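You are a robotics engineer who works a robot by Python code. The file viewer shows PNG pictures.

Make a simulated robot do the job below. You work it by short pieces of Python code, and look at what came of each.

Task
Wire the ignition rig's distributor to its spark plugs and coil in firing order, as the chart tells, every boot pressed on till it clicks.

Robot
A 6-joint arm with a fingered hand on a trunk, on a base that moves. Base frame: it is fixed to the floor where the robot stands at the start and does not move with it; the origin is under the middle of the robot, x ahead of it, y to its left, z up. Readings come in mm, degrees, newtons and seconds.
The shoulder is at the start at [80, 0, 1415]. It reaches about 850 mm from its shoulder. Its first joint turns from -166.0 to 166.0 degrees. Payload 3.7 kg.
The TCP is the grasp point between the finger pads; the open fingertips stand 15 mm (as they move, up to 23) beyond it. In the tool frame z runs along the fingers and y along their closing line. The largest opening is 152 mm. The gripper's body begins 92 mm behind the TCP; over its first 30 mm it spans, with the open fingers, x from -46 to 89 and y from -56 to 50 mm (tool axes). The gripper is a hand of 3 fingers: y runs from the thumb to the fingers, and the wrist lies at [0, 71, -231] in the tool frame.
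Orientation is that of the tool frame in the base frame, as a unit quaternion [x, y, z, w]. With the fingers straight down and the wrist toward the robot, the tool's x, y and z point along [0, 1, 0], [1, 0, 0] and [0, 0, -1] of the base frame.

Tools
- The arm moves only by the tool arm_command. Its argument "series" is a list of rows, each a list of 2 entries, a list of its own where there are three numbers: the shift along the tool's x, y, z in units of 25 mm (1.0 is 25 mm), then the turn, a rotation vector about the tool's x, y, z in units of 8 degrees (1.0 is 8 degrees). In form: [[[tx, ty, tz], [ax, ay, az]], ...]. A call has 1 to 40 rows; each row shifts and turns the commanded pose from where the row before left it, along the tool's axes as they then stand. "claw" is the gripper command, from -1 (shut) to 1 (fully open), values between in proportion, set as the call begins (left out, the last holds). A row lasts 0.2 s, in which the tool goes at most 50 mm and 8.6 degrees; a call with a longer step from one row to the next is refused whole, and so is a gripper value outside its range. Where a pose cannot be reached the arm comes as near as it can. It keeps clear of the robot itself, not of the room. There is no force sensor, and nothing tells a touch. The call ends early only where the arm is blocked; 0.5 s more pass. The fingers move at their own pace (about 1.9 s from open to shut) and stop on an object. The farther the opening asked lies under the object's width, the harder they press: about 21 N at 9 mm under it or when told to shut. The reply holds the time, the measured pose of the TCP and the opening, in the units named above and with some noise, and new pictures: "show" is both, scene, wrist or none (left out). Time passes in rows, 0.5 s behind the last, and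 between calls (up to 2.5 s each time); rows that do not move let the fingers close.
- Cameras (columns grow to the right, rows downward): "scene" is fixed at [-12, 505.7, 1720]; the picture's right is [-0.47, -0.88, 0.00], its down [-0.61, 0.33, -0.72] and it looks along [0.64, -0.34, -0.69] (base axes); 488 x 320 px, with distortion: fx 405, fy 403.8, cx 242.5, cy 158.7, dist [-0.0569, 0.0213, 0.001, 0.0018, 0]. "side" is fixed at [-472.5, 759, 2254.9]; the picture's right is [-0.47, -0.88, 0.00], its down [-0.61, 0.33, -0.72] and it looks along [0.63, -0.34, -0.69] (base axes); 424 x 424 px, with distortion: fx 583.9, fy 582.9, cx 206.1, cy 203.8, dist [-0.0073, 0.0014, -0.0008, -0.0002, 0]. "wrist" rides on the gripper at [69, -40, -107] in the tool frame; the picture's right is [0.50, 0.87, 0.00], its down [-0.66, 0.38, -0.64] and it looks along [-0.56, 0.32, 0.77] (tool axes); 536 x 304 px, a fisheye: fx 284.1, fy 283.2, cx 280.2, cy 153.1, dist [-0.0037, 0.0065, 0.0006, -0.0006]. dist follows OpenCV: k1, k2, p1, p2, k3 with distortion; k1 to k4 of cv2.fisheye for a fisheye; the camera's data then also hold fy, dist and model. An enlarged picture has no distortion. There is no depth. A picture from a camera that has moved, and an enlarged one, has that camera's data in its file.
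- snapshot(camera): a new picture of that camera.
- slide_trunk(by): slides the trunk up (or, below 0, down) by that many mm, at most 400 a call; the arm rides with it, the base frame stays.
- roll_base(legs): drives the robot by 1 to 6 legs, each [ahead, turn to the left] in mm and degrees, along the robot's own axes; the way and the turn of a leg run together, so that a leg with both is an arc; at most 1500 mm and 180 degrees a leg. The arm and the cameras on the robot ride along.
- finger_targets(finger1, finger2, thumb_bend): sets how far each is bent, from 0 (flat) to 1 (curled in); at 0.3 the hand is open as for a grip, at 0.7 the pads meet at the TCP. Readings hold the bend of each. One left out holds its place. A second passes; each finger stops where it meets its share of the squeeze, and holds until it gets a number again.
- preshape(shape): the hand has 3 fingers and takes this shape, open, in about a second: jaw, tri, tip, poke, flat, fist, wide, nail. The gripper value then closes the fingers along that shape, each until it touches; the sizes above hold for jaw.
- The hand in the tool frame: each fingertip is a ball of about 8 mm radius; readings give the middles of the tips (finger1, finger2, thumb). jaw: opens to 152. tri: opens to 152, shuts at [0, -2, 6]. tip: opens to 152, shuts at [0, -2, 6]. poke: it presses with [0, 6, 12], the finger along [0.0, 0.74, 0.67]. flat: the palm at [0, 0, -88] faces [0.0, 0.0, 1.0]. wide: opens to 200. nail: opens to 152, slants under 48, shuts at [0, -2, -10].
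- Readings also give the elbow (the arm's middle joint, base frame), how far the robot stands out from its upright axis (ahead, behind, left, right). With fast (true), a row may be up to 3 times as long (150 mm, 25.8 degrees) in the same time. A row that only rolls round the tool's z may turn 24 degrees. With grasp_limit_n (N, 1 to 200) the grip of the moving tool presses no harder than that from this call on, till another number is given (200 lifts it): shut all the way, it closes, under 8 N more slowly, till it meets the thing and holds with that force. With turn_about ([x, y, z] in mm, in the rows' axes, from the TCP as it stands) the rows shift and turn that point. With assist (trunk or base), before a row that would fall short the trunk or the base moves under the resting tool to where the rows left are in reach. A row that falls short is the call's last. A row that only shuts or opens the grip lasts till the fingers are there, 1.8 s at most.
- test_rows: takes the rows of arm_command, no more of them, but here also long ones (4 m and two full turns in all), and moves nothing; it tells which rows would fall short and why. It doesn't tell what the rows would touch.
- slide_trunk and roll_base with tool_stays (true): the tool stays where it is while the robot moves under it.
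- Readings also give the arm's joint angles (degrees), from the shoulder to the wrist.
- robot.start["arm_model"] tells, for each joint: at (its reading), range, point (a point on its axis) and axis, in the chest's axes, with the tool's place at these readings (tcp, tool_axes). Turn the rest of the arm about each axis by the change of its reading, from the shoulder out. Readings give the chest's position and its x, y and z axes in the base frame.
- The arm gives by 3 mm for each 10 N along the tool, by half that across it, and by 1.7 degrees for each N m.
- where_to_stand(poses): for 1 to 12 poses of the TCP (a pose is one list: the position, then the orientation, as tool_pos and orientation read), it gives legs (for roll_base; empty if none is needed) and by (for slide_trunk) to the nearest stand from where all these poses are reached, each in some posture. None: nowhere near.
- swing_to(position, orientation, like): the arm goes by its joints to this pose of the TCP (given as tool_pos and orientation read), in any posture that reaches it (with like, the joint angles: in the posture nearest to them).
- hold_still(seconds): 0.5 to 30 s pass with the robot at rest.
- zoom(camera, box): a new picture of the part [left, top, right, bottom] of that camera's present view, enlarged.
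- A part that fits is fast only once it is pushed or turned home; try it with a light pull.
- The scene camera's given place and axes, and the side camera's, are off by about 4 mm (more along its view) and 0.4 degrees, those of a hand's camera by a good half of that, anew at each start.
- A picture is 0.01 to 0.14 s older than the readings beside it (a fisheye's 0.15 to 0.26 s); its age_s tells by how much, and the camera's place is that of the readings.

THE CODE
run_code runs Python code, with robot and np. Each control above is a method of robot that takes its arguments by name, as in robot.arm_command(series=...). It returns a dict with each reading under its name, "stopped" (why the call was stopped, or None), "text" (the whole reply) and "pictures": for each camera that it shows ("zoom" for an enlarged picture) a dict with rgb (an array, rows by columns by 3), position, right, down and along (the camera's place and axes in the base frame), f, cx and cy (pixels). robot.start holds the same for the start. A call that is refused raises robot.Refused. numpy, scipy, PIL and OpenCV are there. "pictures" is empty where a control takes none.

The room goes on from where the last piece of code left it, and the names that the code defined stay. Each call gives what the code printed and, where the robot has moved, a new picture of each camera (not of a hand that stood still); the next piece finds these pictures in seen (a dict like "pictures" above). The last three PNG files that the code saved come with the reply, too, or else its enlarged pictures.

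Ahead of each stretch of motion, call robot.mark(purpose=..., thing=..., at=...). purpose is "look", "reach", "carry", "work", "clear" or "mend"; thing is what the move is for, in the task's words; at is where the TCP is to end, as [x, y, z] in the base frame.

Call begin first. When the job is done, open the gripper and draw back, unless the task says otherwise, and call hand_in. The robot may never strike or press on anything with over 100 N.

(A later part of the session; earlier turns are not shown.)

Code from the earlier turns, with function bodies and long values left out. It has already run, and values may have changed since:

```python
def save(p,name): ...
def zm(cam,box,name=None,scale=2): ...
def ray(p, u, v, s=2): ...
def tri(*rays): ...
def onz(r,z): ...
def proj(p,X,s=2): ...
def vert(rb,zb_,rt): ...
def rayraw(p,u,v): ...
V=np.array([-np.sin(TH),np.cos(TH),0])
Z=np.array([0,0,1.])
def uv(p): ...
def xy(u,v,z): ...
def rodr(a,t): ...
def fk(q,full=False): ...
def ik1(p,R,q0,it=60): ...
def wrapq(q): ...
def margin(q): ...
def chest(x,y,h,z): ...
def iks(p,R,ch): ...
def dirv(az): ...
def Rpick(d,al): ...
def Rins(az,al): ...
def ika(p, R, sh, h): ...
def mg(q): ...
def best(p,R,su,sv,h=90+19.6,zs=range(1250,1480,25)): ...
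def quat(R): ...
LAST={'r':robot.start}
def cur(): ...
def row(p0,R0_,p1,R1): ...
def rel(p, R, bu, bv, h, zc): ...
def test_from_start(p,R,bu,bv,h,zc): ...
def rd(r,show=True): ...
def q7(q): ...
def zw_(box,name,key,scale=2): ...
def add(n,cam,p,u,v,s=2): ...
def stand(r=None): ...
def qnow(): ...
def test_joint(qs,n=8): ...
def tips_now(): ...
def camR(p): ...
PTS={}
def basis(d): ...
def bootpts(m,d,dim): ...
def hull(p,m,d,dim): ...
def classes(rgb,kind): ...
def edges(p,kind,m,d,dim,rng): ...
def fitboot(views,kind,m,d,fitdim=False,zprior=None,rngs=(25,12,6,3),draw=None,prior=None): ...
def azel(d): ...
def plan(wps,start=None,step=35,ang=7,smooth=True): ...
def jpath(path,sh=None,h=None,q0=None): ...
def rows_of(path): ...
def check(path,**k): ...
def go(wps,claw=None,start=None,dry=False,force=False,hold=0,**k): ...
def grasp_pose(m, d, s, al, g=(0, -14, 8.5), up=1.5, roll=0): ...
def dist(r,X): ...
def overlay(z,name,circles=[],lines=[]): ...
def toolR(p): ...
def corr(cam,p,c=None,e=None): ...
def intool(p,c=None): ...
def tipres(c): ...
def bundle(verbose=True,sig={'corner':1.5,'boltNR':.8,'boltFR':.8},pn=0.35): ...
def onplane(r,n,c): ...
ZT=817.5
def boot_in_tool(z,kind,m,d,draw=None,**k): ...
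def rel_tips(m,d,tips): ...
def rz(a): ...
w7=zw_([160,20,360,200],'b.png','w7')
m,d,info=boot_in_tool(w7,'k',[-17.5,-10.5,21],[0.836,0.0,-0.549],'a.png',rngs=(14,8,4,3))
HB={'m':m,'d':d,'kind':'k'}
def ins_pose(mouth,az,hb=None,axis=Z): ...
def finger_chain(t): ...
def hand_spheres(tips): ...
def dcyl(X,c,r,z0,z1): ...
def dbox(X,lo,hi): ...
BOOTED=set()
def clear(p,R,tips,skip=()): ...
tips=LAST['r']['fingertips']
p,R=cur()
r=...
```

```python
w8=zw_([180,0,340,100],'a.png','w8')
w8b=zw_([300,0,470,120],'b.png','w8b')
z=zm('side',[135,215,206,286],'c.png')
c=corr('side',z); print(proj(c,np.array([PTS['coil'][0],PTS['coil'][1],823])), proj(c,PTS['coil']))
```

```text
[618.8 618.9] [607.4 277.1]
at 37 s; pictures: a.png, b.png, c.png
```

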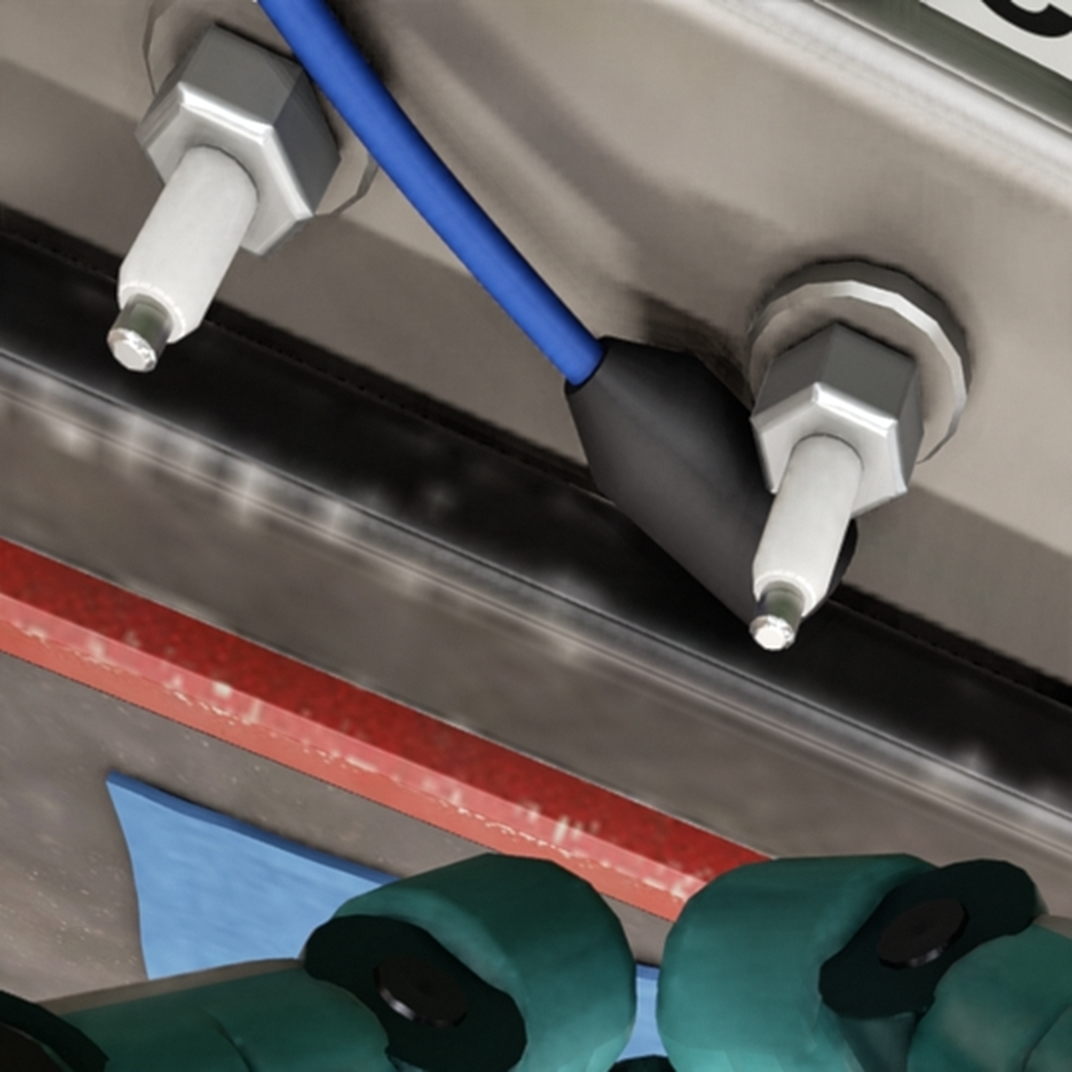

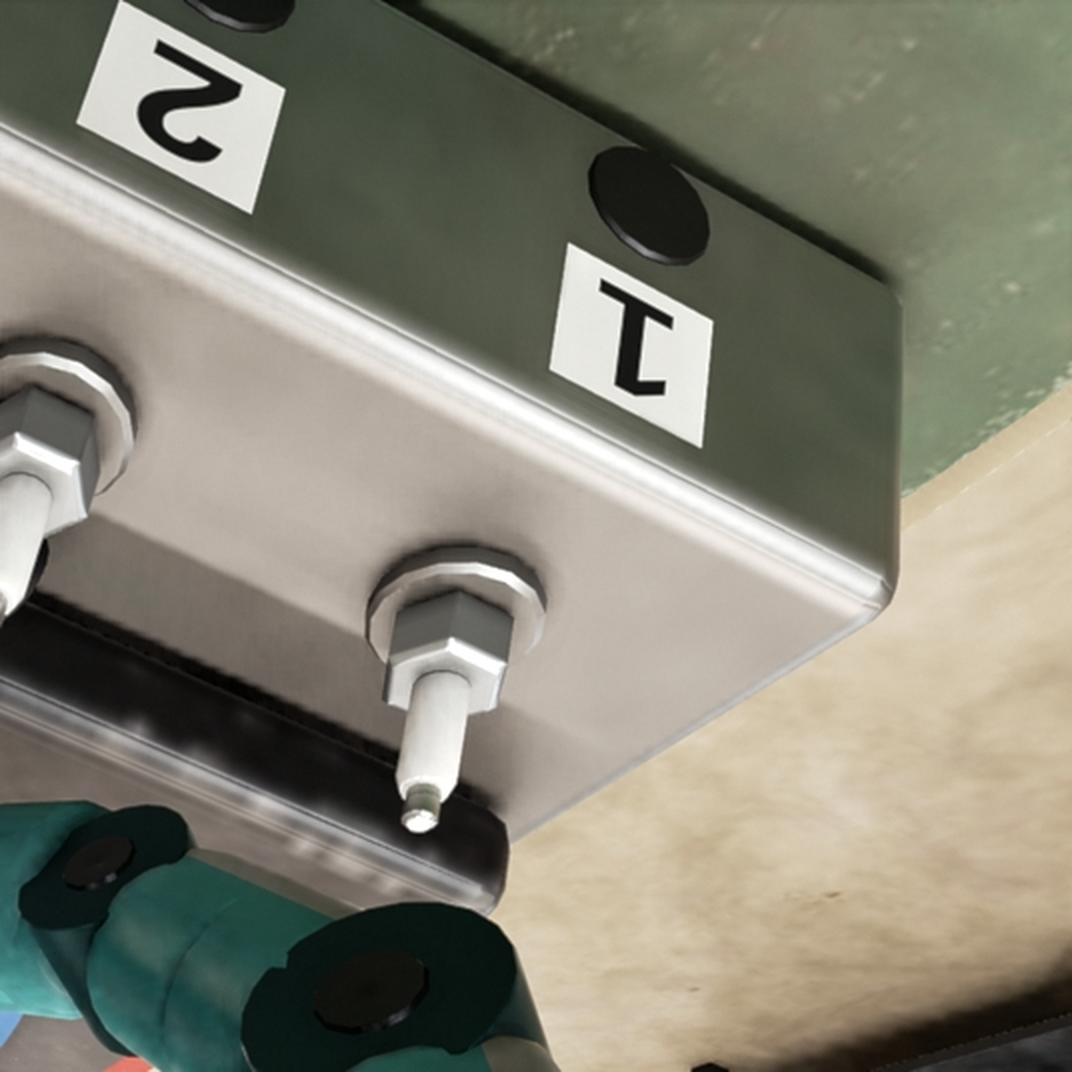

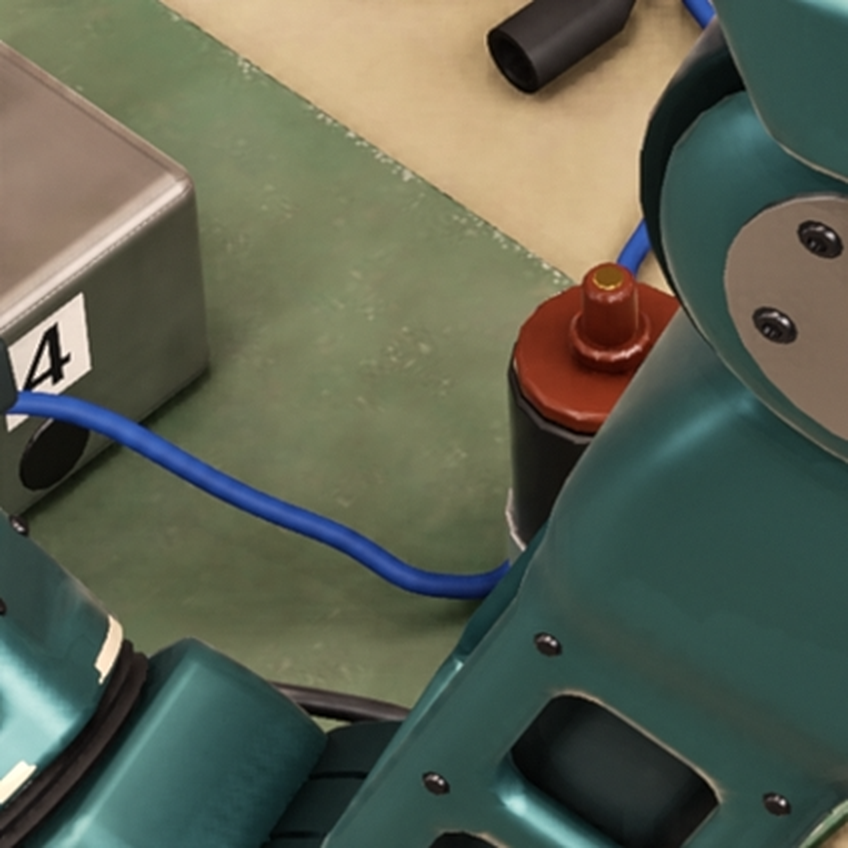

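```python
add('P3','wrist',w8,131,351); add('P2','wrist',w8,772,635); add('P1','wrist',w8b,419,819)
bundle(['P1','P2','P3','P4','coil','T4','TC']);
c=corr('wrist',w8)
print('hex top',vert(ray(c,772,635),PTS['P2'][2],ray(c,830,452))[1],'washer',vert(ray(c,772,635),PTS['P2'][2],ray(c,858,372))[1], 'insul top',vert(ray(c,772,635),PTS['P2'][2],ray(c,783,592))[1])
zb_=905
n0=onz(ray(c,586,364),zb_+11); m0=onz(ray(c,800,560),zb_+11); print(uv(n0),uv(m0),np.linalg.norm(n0-m0))
d0=(n0-m0)/np.linalg.norm(n0-m0)
m,d,info=fitboot([c],'k',n0-d0*46.5,d0,rngs=(12,6,3),draw=['a.png']); print(uv(m),uv(m+46.5*d),azel(d),info)
print('cover foot',uv(onz(ray(c,300,365),zb_)),uv(onz(ray(c,1000,660),zb_)),'block edge',uv(onz(ray(c,950,80),zb_)))
print('cable',uv(onz(ray(c,290,0),zb_+12)))
z=zm('scene',[110,165,220,240],'b.png'); zsc=z
```

```text
T4 uv [696.6 220.5 936.2] sd [3.2 1.1 4.1] [0.1 0.1]
TC uv [661.7 220.6 951.3] sd [3.3 1.1 4.4] [0.1 0.1]
coil uv [653.6  20.1 958.4] sd [1.2 0.8 1.4] [0.2 0.2 0.5]
P1 uv [833.5 345.9 956.7] sd [1.4 1.2 1.3] [0.1 0.1 0.1]
P2 uv [833.4 261.2 957.1] sd [1.8 1.  1.7] [0.1 0.2 0.1]
P3 uv [834.8 175.5 955.6] sd [3.3 0.7 2.8] [0.6 0.2 0. ]
P4 uv [832.1  92.3 957.9] sd [1.7 0.9 1.6] [0.4 0.3 0.4]
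cost 16.4 {'wrist': [2.19, 1.5, -1.78, -0.12, -0.05, 0.26], 'scene': [-0.46, -0.62, 0.47, 0.27, -0.06, 0.28], 'side': [1.3, 1.61, 3.17, 0.16, 0.16, 0.17]} sd wrist [0.42, 0.7, 1.15, 0.14, 0.14, 0.09] tips [0.1 0.1 0.6 0.2]
hex top [697.8 525.4 925.3] washer [697.7 525.6 910.2] insul top [697.9 525.2 950.1]
[847.  225.3 916. ] [865.2 265.4 916. ] 44.05869759254888
[893.8 267.2 895.6] [873.4 226.2 887.2] (-116.4, -10.5) {'n': [20], 'med': 0.55, 'dim': array([11.2, 34.3, 46.5,  4.8])}
cover foot [883.6 181.1 905. ] [879.9 305.4 905. ] block edge [794.7 256.1 905. ]
cable [813.7 180.3 917. ]
at 37 s; pictures: a.png, b.png
```

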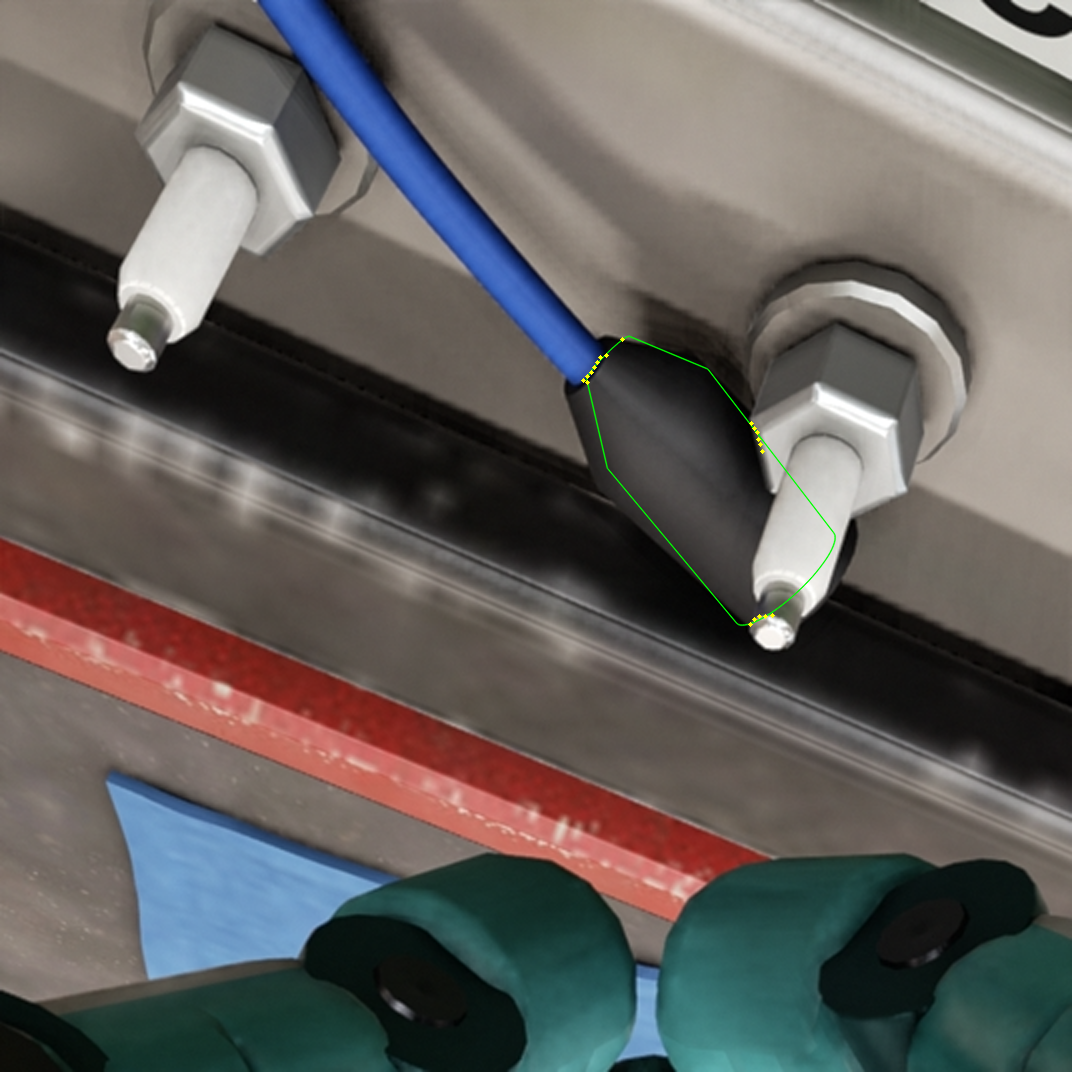

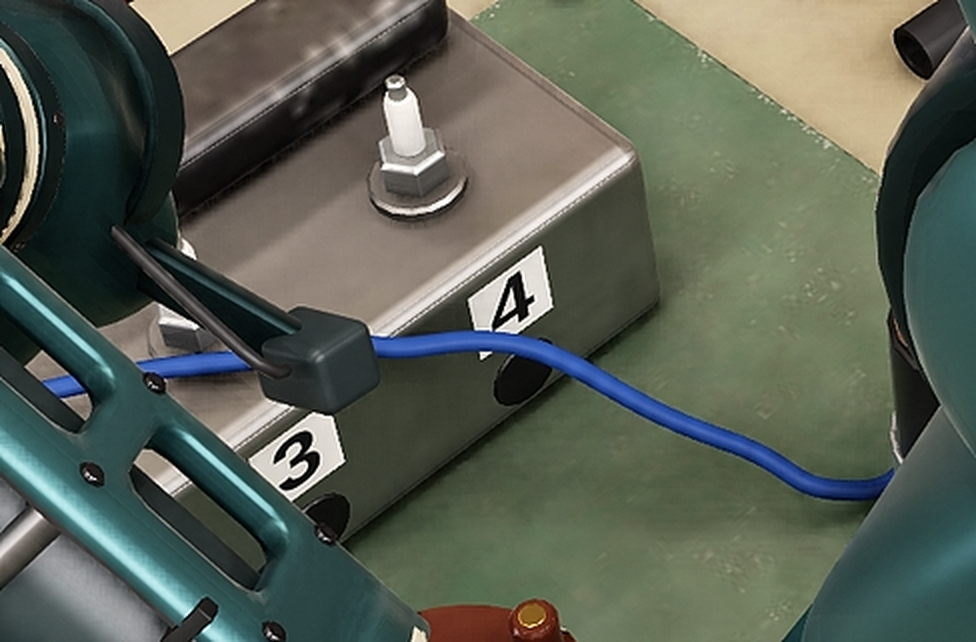

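```python
ZB=907.
def clear(p,R,tips,skip=(),n=4):
    X,r=hand_spheres(tips); X=p+X@R.T; o={}
    zt=np.mean([PTS[k][2] for k in('T1','T2','T3','T4')])
    o['cap']=dcyl(X,PTS['TC'],47,820,zt-22.5)
    for k in ('T1','T2','T3','T4','TC','coil'):
        if k in skip: continue
        o[k]=dcyl(X,PTS[k],11.3,820,PTS[k][2]+20) if k in BOOTED else np.minimum(dcyl(X,PTS[k],7.7,820,PTS[k][2]),dcyl(X,PTS[k],11,820,PTS[k][2]-20))
    for k in ('P1','P2','P3','P4'):
        o[k+'hex']=dcyl(X,PTS[k],13,820,PTS[k][2]-32)
        if k not in skip: o[k]=dcyl(X,PTS[k],9.2 if k in BOOTED else 5.5,820,PTS[k][2]+(32 if k in BOOTED else 0))
    o['can']=dcyl(X,PTS['coil'],29,820,PTS['coil'][2]-27)
    o['block']=dbox(X,[792,42,820],[925,397,ZB]); o['cover']=dbox(X,[877,48,820],[920,392,935]); o['table']=X[:,2]-ZT
    o={k:round(float((v-r).min()),1) for k,v in o.items()}; return dict(sorted(o.items(),key=lambda t:t[1])[:n])
nk=onz(ray(c,586,364),920); cb=onz(ray(c,290,0),918); dC=(cb-nk)/np.linalg.norm(cb-nk); print(uv(nk),azel(dC))
tipsC=[(8.7,5,6),(-8.7,5,6),(0,-26,6)]
for s in (16,22):
  for al in (10,18):
    pg,Rg=grasp_pose(nk,dC,s,al,g=(0,-10,6),up=0); print(s,al,clear(pg,Rg,tipsC,n=5),ika(pg,Rg,*stand())[0].round(),ika(pg+Z*55,Rg,*stand())[0].round())
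pg,Rg=grasp_pose(nk,dC,20,15,g=(0,-10,6),up=0)
go([(pg+Z*55,Rg)],dry=True);
```

```text
[842.9 225.6 920. ] (-123.7, -2.1)
16 10 {'P2': 0.1, 'block': 2.1, 'P2hex': 4.1, 'P3hex': 5.9, 'cover': 11.0} [  96.   20.   87.  -11.  -68. -145.] [  96.   23.   96.  -11.  -78. -147.]
16 18 {'block': 0.9, 'P3hex': 4.8, 'P2': 5.9, 'P2hex': 6.8, 'P3': 8.0} [ 100.   17.   90.   -3.  -63. -147.] [ 100.   20.   98.   -2.  -74. -147.]
22 10 {'P3hex': 0.0, 'block': 1.9, 'P2': 5.9, 'P3': 6.2, 'P2hex': 8.5} [  97.   20.   88.  -11.  -68. -146.] [  97.   22.   96.  -10.  -78. -148.]
22 18 {'P3hex': -1.0, 'block': 0.7, 'P3': 3.3, 'P2hex': 11.8, 'P2': 11.9} [ 101.   17.   90.   -2.  -63. -147.] [ 101.   19.   99.   -2.  -74. -148.]
rows 10 nan 0 min [  75.   15.   98.  -55. -110. -148.] max [ 99.  21. 114.  -5. -76. -81.] end [  99.   21.   98.   -5.  -76. -148.] maxstep 8.0
at 37 s; pictures: scene, wrist, side
```

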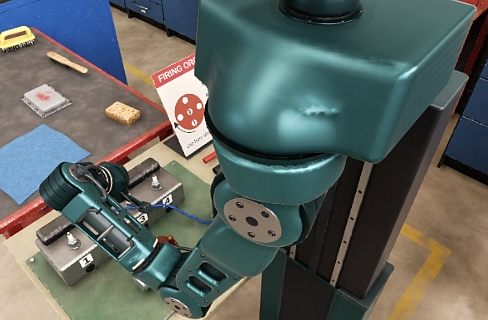

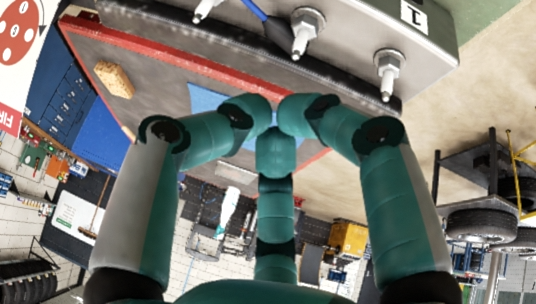

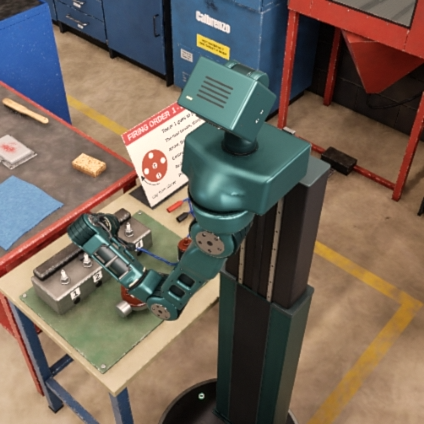

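```python
pg,Rg=grasp_pose(nk,dC,16,15,g=(0,-10,6),up=0)
robot.mark(purpose='mend',thing='first lead, by its cable behind the black boot',at=pg.tolist())
rd(robot.finger_targets(finger1=0.69,finger2=0.69,thumb_bend=0.605))
go([(pg+Z*50,Rg)])
w9=zw_([170,0,370,150],'a.png','w9')
z=zm('scene',[80,165,190,240],'b.png'); zsc2=z
```

```text
t 37.5 stop None pos [649.4, 505.5, 1047.5] uv [ 781.3  258.4 1047.5] q [75.2, 17.1, 0.0, 113.4, -54.5, -110.4, -80.9] bend [0.69, 0.69, 0.6] tips [[8.8, 4.8, 6.3], [-7.9, 5.3, 6.6], [0.4, -27.4, 5.4]] w 18.1 chest [256.0, 268.8, 1413.8] base [257.7, 272.3, 111.5]
rows 10 nan 0 min [  75.   15.   96.  -54. -110. -147.] max [ 99.  21. 114.  -5. -74. -81.] end [  99.   21.   96.   -5.  -74. -147.] maxstep 8.0
t 40.1 stop None pos [704.1, 480.7, 973.5] uv [824.6 216.7 973.5] q [98.9, 20.9, 0.0, 96.3, -5.2, -74.6, -147.8] bend [0.69, 0.69, 0.6] tips [[8.8, 4.8, 6.3], [-7.9, 5.3, 6.6], [0.4, -27.4, 5.4]] w 18.2 chest [256.0, 268.7, 1413.8] base [257.7, 272.3, 111.5]
   err uv [-0.18, 0.23, -1.64] rot(tool) [-0.08, 0.15, -0.16]
at 40 s; pictures: scene, wrist, side, a.png, b.png
```

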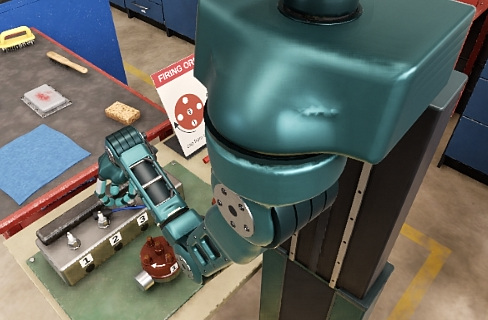

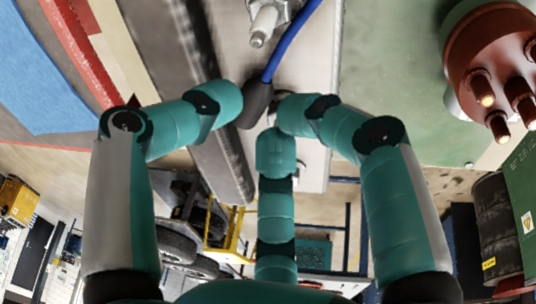

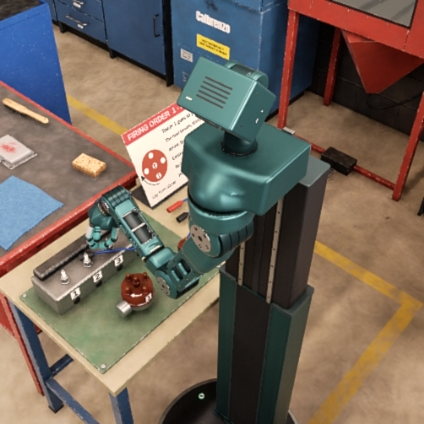

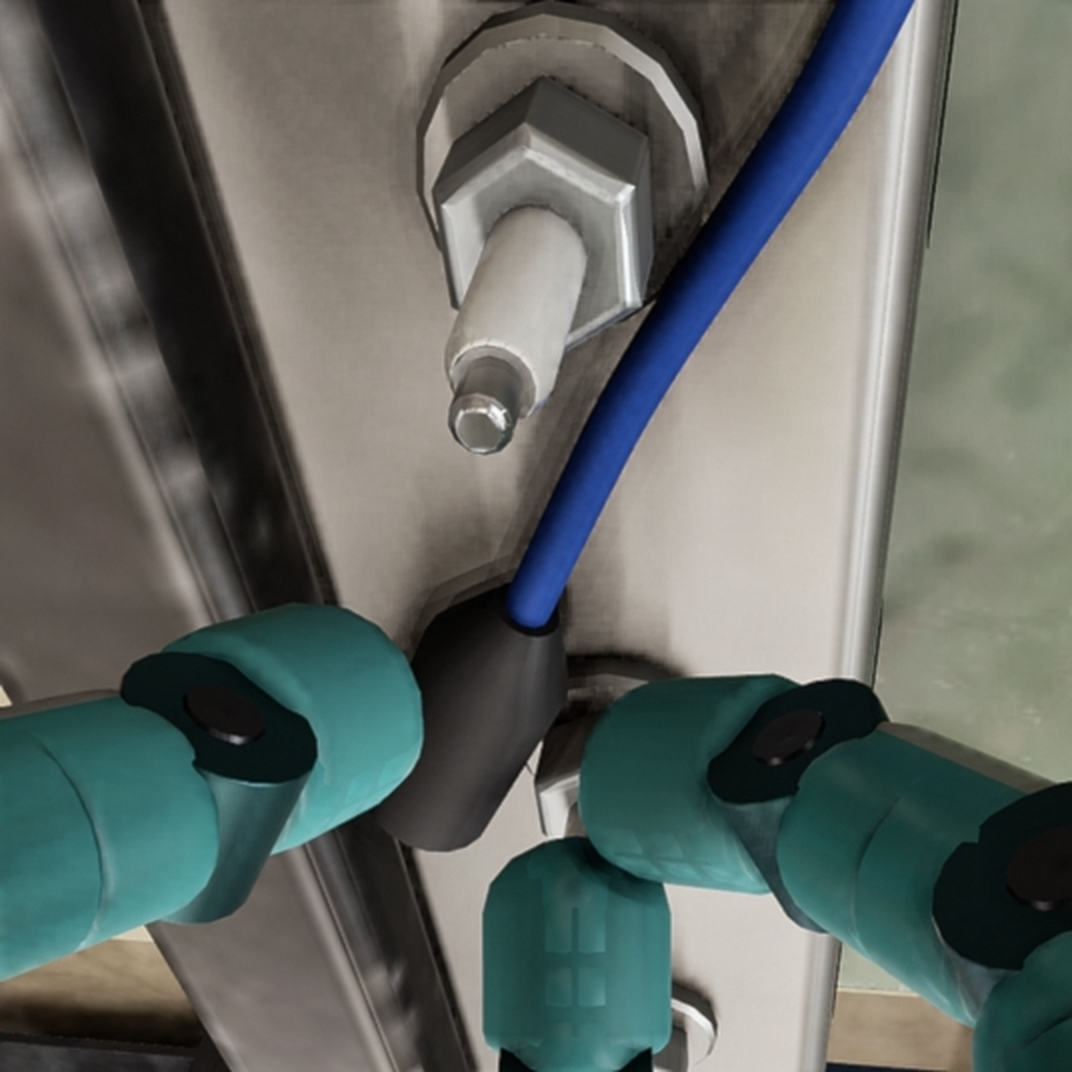

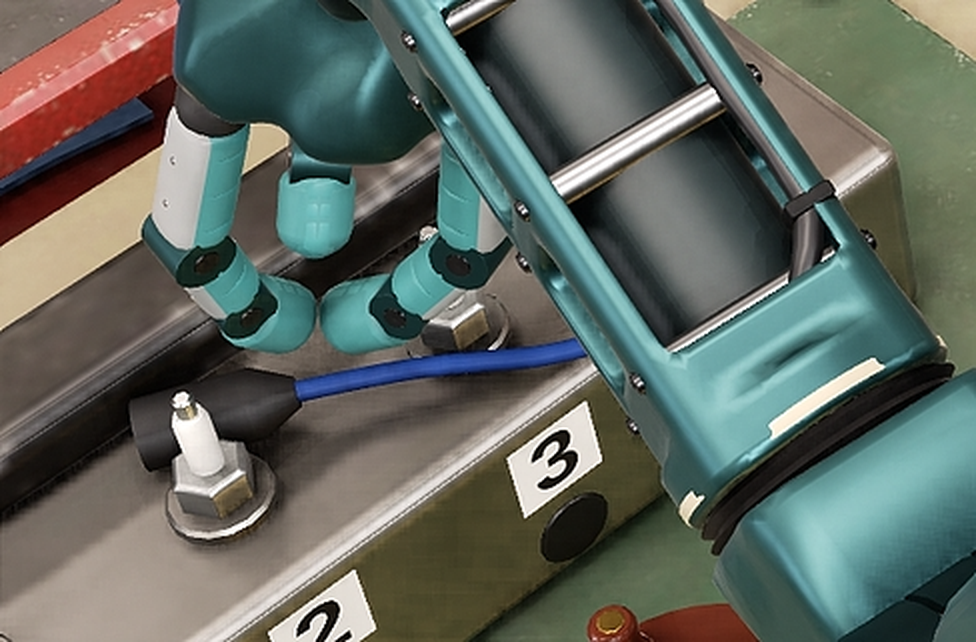

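```python
w9b=zw_([455,60,536,160],'a.png','w9b')
add('P3','wrist',w9,481,428); add('P2','scene',zsc2,181,399)
add('nk_n','wrist',w8,586,364); add('nk_n','wrist',w9,533,610); add('nk_n','scene',zsc2,297,389)
c=corr('wrist',w9b)
for k in ('T1','T2','T3','T4','TC'): print(k,proj(c,PTS[k]))
```

```text
T1 [1392.1  594.5]
T2 [1384.6  185.9]
T3 [532.8 852.3]
T4 [372.6 574.8]
TC [983.6 736.3]
at 40 s; pictures: a.png
```

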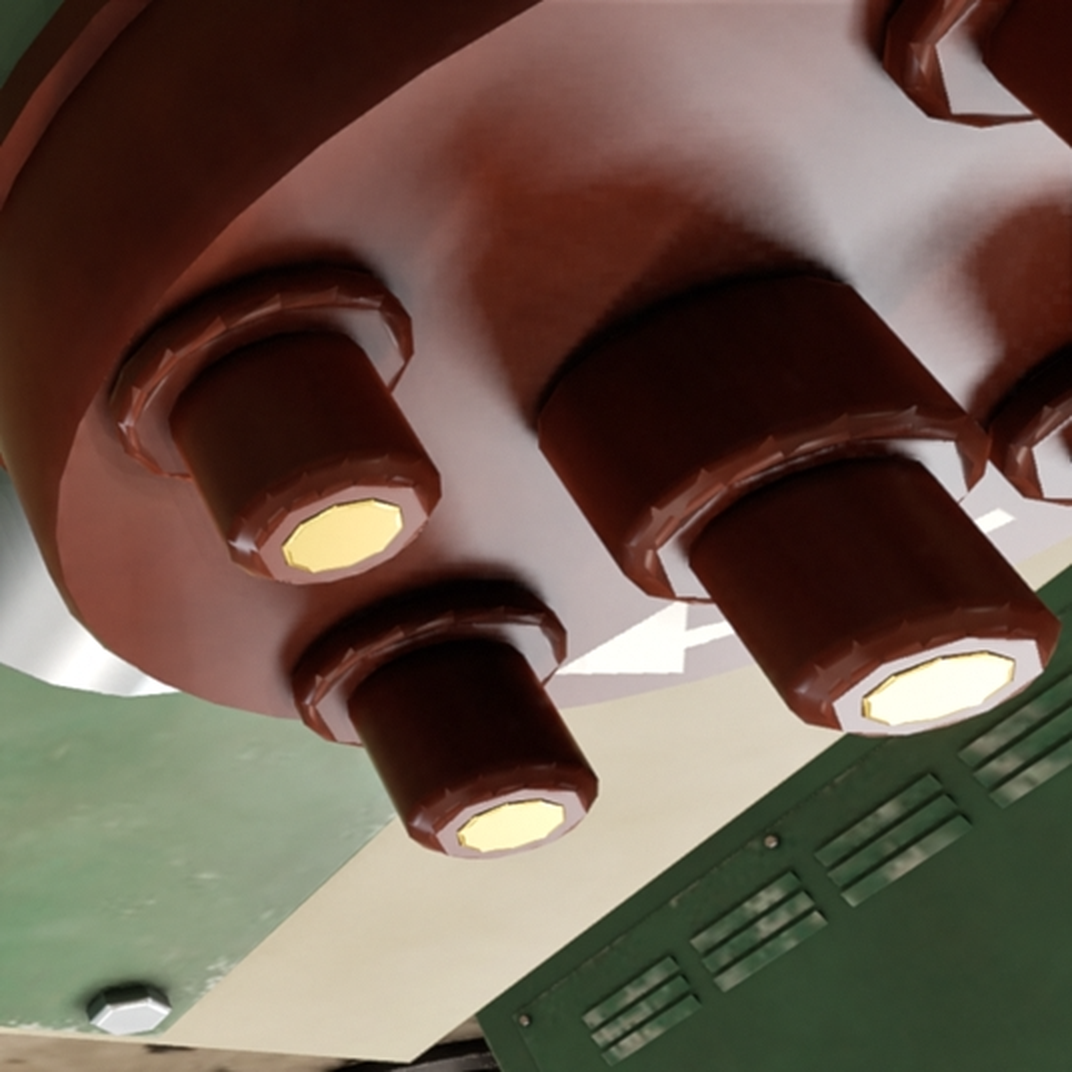

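```python
add('T4','wrist',w9b,344,537); add('T3','wrist',w9b,512,826); add('TC','wrist',w9b,939,690)
E=bundle(['T1','T2','T3','T4','TC','P1','P2','P3','P4','nk_n','coil']); print(E.round(2).tolist())
c9=corr('wrist',w9); c8=corr('wrist',w8); cs=corr('scene',zsc2)
def plane(c,a,b): o,d1=ray(c,*a); _,d2=ray(c,*b); n=np.cross(d1,d2); return n/np.linalg.norm(n)
N=np.array([plane(c9,(533,610),(595,455)),plane(c8,(586,364),(470,232)),plane(cs,(297,389),(400,372))])
dC=np.linalg.svd(N)[2][-1]; dC*=np.sign(dC@-V); print(azel(dC),N@dC*57)
o,d=ray(c9,533,610); nk=o+d*((PTS['nk_n']-o)@d); print(uv(nk))
c=corr('wrist',w9b)
print('collar',vert(ray(c,344,537),PTS['T4'][2],ray(c,268,388))[1][2],'T4',PTS['T4'][2])
```

```text
T1 uv [628.5 218.8 933. ] sd [2.5 0.9 3.6] [0.1 0.1]
T3 uv [663.  253.8 933.1] sd [0.7 0.6 0.9] [0.1 0.1 0. ]
T4 uv [697.8 219.  933.3] sd [0.6 0.6 0.8] [0.2 0.1 0. ]
T2 uv [662.  184.6 934.8] sd [2.9 1.  3.9] [0.1 0.1]
TC uv [663.1 218.9 948.2] sd [0.7 0.6 0.8] [0.1 0.1 0. ]
coil uv [652.4  20.4 959.1] sd [1.  0.6 1.3] [0.3 0.2 0.6]
P1 uv [831.9 345.5 957.4] sd [1.  0.8 1.1] [0.3 0.3 0. ]
P2 uv [831.9 261.1 957.9] sd [1.2 0.7 1.3] [0.3 0.2 0.1 0.1]
P3 uv [831.6 176.3 957.9] sd [0.5 0.5 0.8] [0.5 0.3 0.1 0. ]
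P4 uv [830.5  92.5 958.6] sd [1.4 0.7 1.5] [0.4 0.3 0.4]
nk_n uv [839.6 225.9 922.7] sd [0.8 0.8 1.2] [0.1 0.4 0.7]
cost 18.9 {'wrist': [2.14, 1.66, -2.78, -0.12, -0.02, 0.21], 'scene': [0.05, -0.59, 1.83, 0.26, -0.07, 0.24], 'side': [-0.08, 2.38, 4.87, 0.17, 0.23, 0.17]} sd wrist [0.42, 0.69, 0.91, 0.13, 0.13, 0.09] tips [-0.   0.1  0.2  0.2]
[[-0.11, 0.27, 0.06, -0.05, -0.03, 0.09], [-0.12, -0.1, 0.06, 0.01, -0.03, -0.06], [0.2, -0.08, 0.02, 0.01, 0.04, 0.01], [-0.06, 0.15, 0.07, -0.03, -0.02, 0.01], [0.05, -0.38, -0.2, 0.08, 0.02, -0.01], [0.12, 0.1, 0.05, -0.01, 0.01, 0.01], [-0.09, 0.07, -0.08, -0.01, 0.0, -0.01]]
(-114.8, -10.2) [ 0.   1.1 -1.1]
[839.1 225.7 922.4]
collar 914.1226406513426 T4 933.2754976504305
at 40 s; pictures: none, as the robot has not moved
```

```python
ZB=908.
tipsC=[(8.6,5,6),(-8.6,5,6),(0,-27.4,6)]
for s in (14,17):
  for al in (2,6,10):
    pg,Rg=grasp_pose(nk,dC,s,al,g=(0,-10.5,6),up=0.5); print(s,al,clear(pg,Rg,tipsC,n=5))
pg,Rg=grasp_pose(nk,dC,15.5,6,g=(0,-10.5,6),up=0.5)
p,R=cur(); path=plan([(pg+Z*22,Rg,14),(pg,Rg,9)]); print([min(clear(a,b,tipsC).items(),key=lambda t:t[1]) for a,b in path])
```

```text
14 2 {'block': 2.2, 'P2': 4.4, 'P2hex': 5.8, 'cover': 8.9, 'P3hex': 10.6}
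14 6 {'block': 1.6, 'P2': 7.0, 'P2hex': 7.1, 'cover': 9.4, 'P3hex': 10.1}
14 10 {'block': 1.0, 'P2hex': 8.5, 'P2': 9.5, 'P3hex': 9.6, 'cover': 9.9}
17 2 {'block': 1.6, 'P2': 7.0, 'P2hex': 7.8, 'P3hex': 7.8, 'cover': 10.0}
17 6 {'block': 1.0, 'P3hex': 7.2, 'P2hex': 9.5, 'P2': 9.9, 'cover': 10.4}
17 10 {'block': 0.5, 'P3hex': 6.7, 'P2hex': 10.8, 'cover': 10.8, 'P2': 12.3}
[('P3', 18.3), ('P2', 14.8), ('P2', 10.7), ('P2', 9.5), ('P2', 8.9), ('block', 1.3)]
at 40 s; pictures: none, as the robot has not moved
```

```python
go([(pg+Z*22,Rg,14),(pg,Rg,9)])
w10=zw_([190,30,350,170],'a.png','w10')
rd(robot.finger_targets(thumb_bend=0.70))
w11=zw_([190,30,350,170],'b.png','w11')
z=zm('scene',[80,175,161,230],'c.png')
```

```text
rows 5 nan 0 min [  99.   19.   88.   -5.  -74. -158.] max [ 101.   21.   96.    2.  -64. -148.] end [ 101.   19.   88.    2.  -64. -158.] maxstep 5.0
t 41.5 stop None pos [702.8, 478.2, 927.3] uv [822.5 214.7 927.3] q [100.7, 19.6, 0.0, 88.0, 1.8, -64.9, -157.9] bend [0.69, 0.69, 0.6] tips [[8.8, 4.8, 6.3], [-7.9, 5.3, 6.6], [0.4, -27.4, 5.4]] w 18.2 chest [256.2, 268.6, 1413.8] base [257.7, 272.3, 111.5]
   err uv [-0.02, 0.01, 1.33] rot(tool) [-0.09, -0.28, 0.04]
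t 42.4 stop None pos [703.2, 478.0, 927.8] uv [822.8 214.4 927.8] q [100.7, 19.6, 0.0, 88.0, 1.7, -64.9, -157.8] bend [0.69, 0.69, 0.69] tips [[8.8, 4.8, 6.3], [-9.1, 4.9, 6.1], [-0.5, -15.6, 9.2]] w 7.5 chest [256.2, 268.5, 1413.8] base [257.8, 272.3, 111.5]
at 42 s; pictures: scene, wrist, side, a.png, b.png, c.png
```

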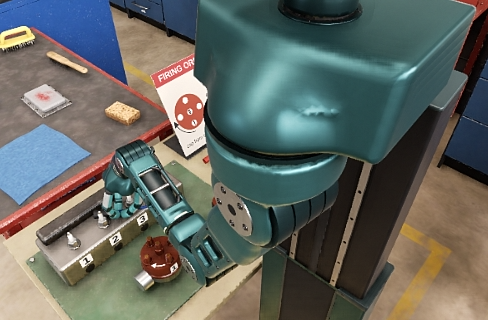

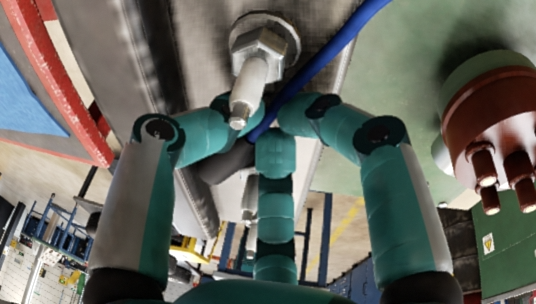

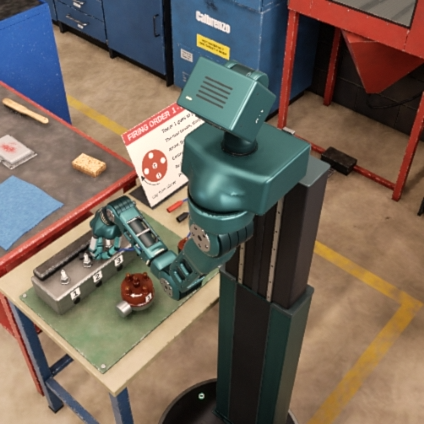

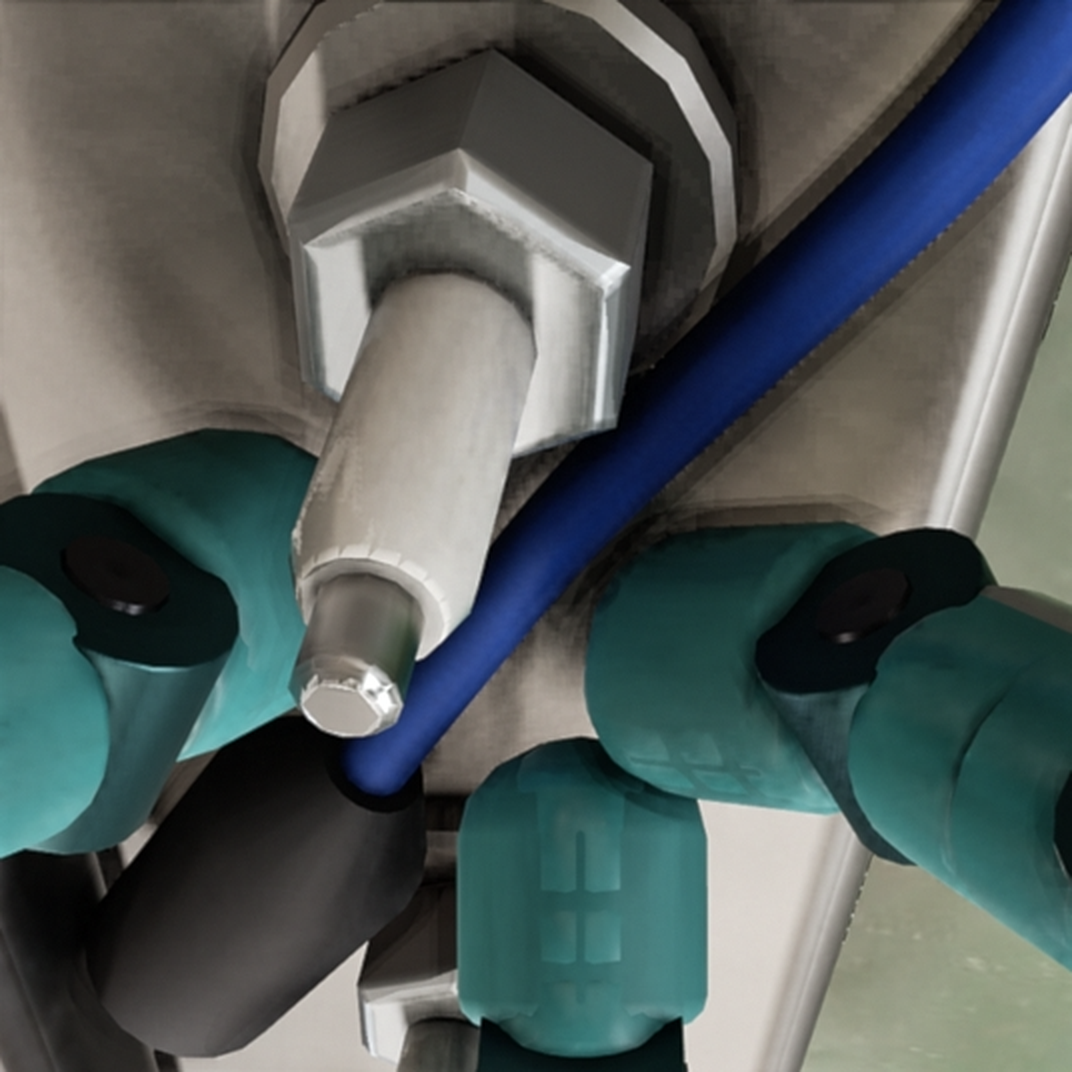

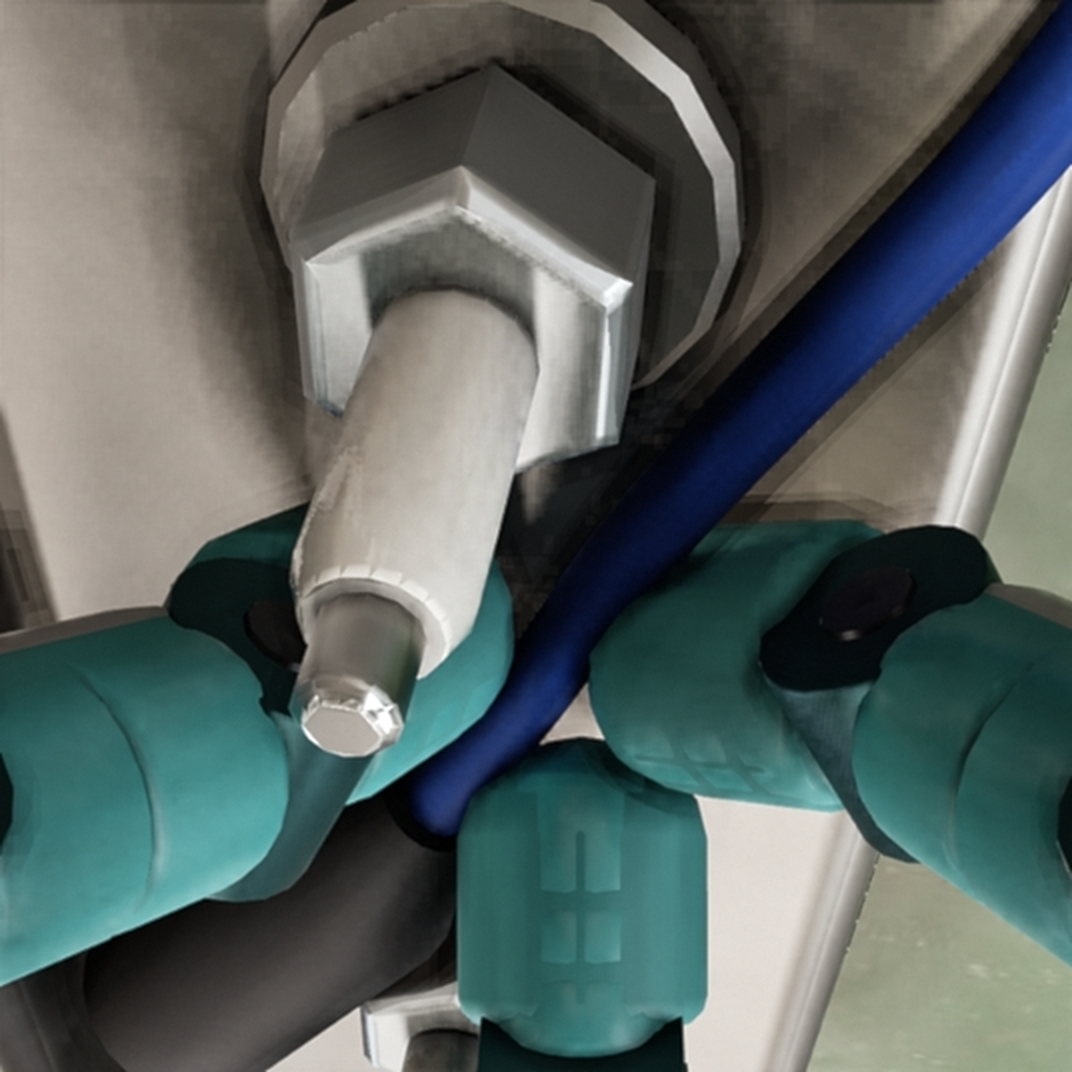

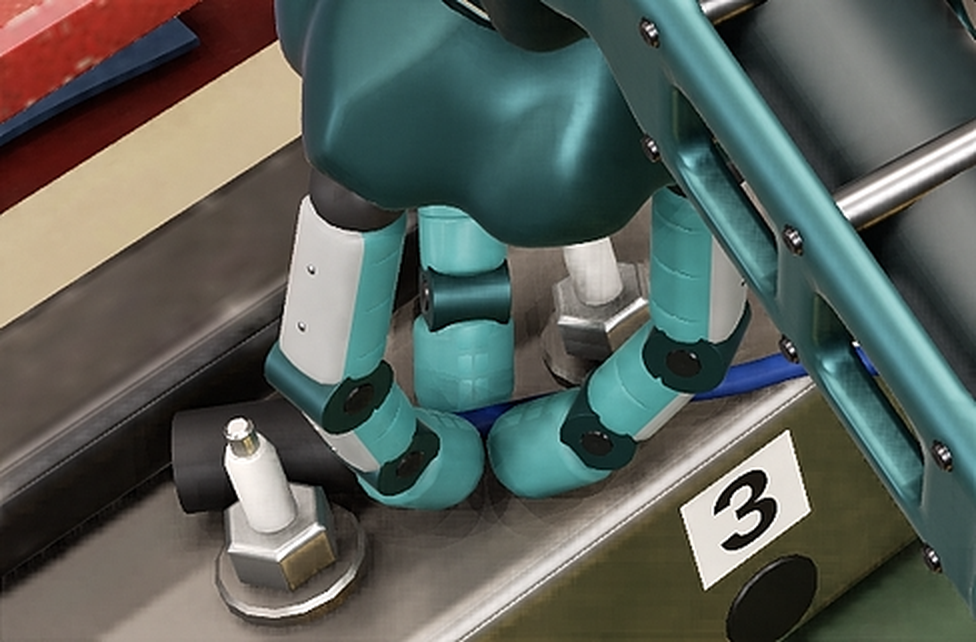

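```python
p,R=cur()
robot.mark(purpose='carry',thing='black boot of the first lead',at=(PTS['T4']+Z*45).tolist())
go([(p+xy(-2,-3,35),R,14),(p+xy(-25,10,100),R,25)])
w12=zw_([160,40,360,220],'b.png','w12')
z=zm('scene',[70,140,190,240],'c.png'); zs12=z
```

```text
rows 6 nan 0 min [ 100.   20.   88.    1.  -87. -158.] max [ 101.   21.  108.    2.  -65. -156.] end [ 100.   21.  108.    1.  -87. -156.] maxstep 5.0
t 44.0 stop None pos [678.9, 480.2, 1028.3] uv [ 800.6  224.6 1028.3] q [99.7, 21.7, 0.0, 107.8, 0.9, -86.7, -156.5] bend [0.69, 0.69, 0.69] tips [[8.8, 4.8, 6.3], [-9.1, 4.9, 6.1], [-0.5, -15.6, 9.2]] w 7.5 chest [256.1, 268.5, 1413.8] base [257.7, 272.3, 111.5]
   err uv [2.85, 0.22, 0.5] rot(tool) [0.17, 0.15, -0.02]
at 44 s; pictures: scene, wrist, side, b.png, c.png
```

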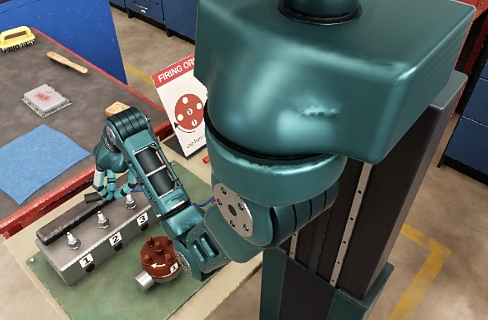

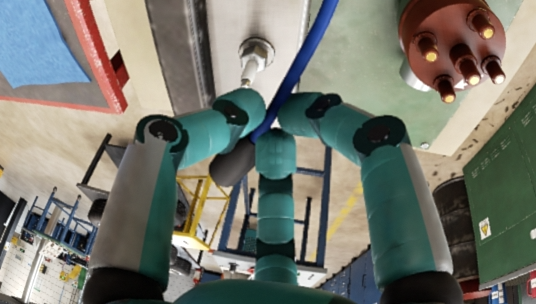

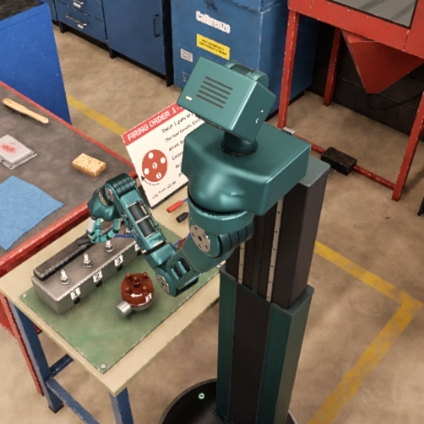

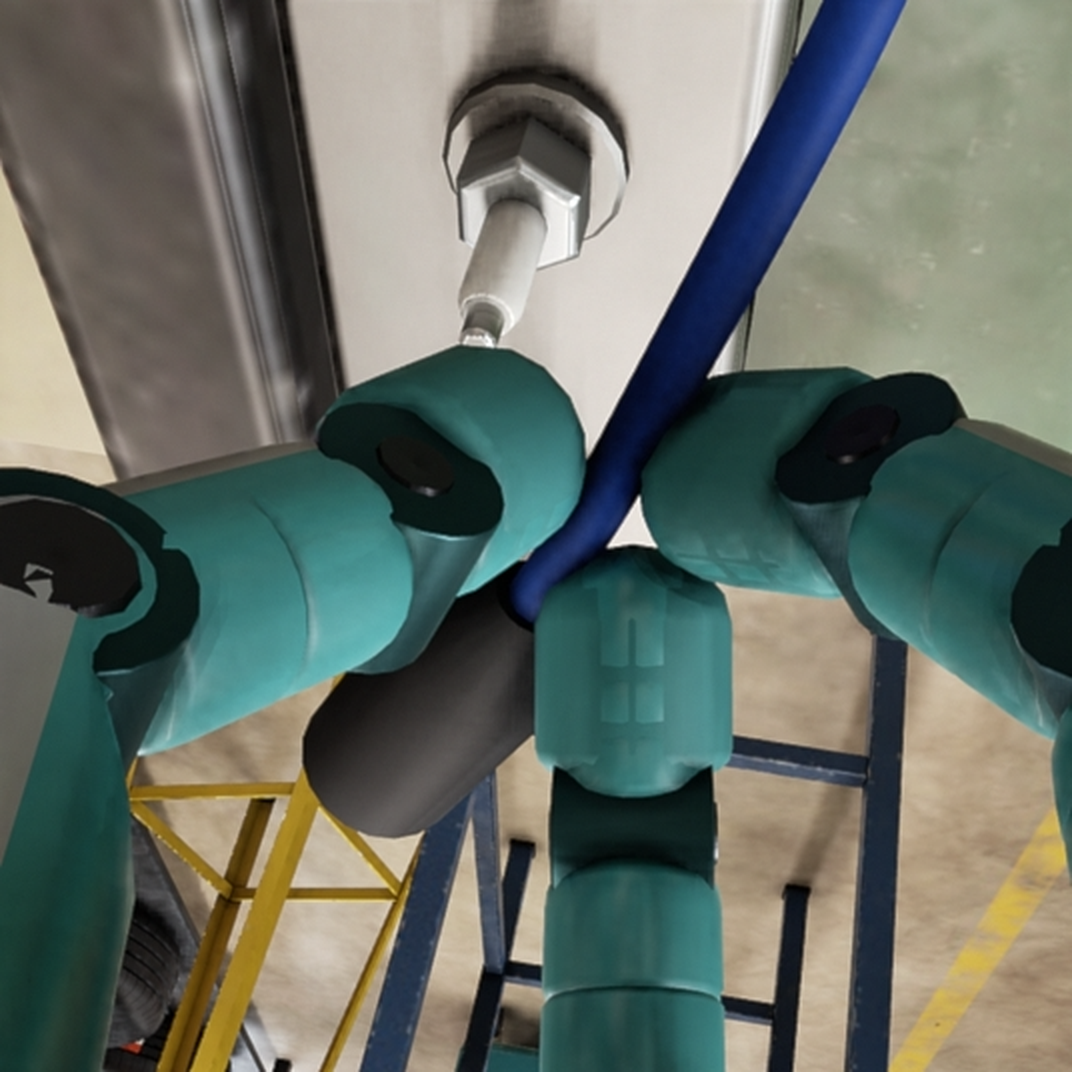

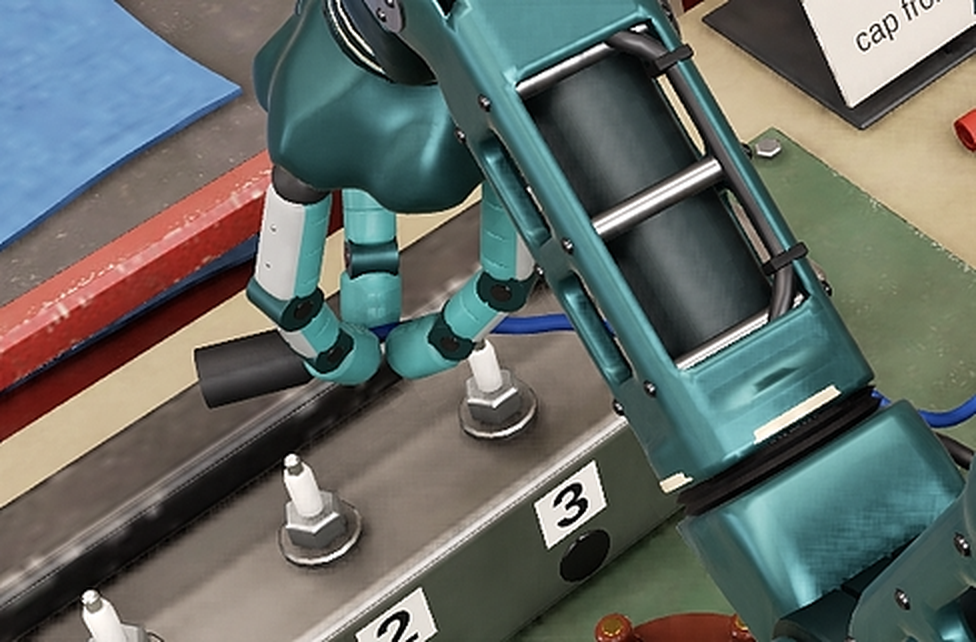

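```python
m,d,info=boot_in_tool(w12,'k',[-60,-17,14],[0.96,0.22,-0.15],'a.png',rngs=(20,12,6,3)); p,R=cur(); print(m,d.round(3).tolist(),info,'neck',m+46.5*d)
m2,d2,info=fitboot([corr('wrist',w12),corr('scene',zs12)],'k',p+R@m,R@d,rngs=(8,5,3),draw=['a.png','c.png']); print(R.T@(m2-p),(R.T@d2).round(3).tolist(),info)
w12b=zw_([395,0,520,115],'b.png','w12b')
c=corr('wrist',w12b)
for k in ('T1','T2','T3','T4','TC'): print(k,proj(c,PTS[k]))
```

```text
[-24.4 -37.8 -18. ] [0.783, 0.461, -0.418] {'n': [25], 'med': 0.27, 'dim': array([11.2, 34.3, 46.5,  4.8])} neck [ 12.  -16.4 -37.4]
[-26.2 -38.4 -18.4] [0.792, 0.491, -0.363] {'n': [19, 0], 'med': 0.11, 'dim': array([11.2, 34.3, 46.5,  4.8])}
T1 [695.1 708.1]
T2 [670.7 446.2]
T3 [314.  853.9]
T4 [227.1 644.7]
TC [494.4 739. ]
at 44 s; pictures: a.png, c.png, b.png
```

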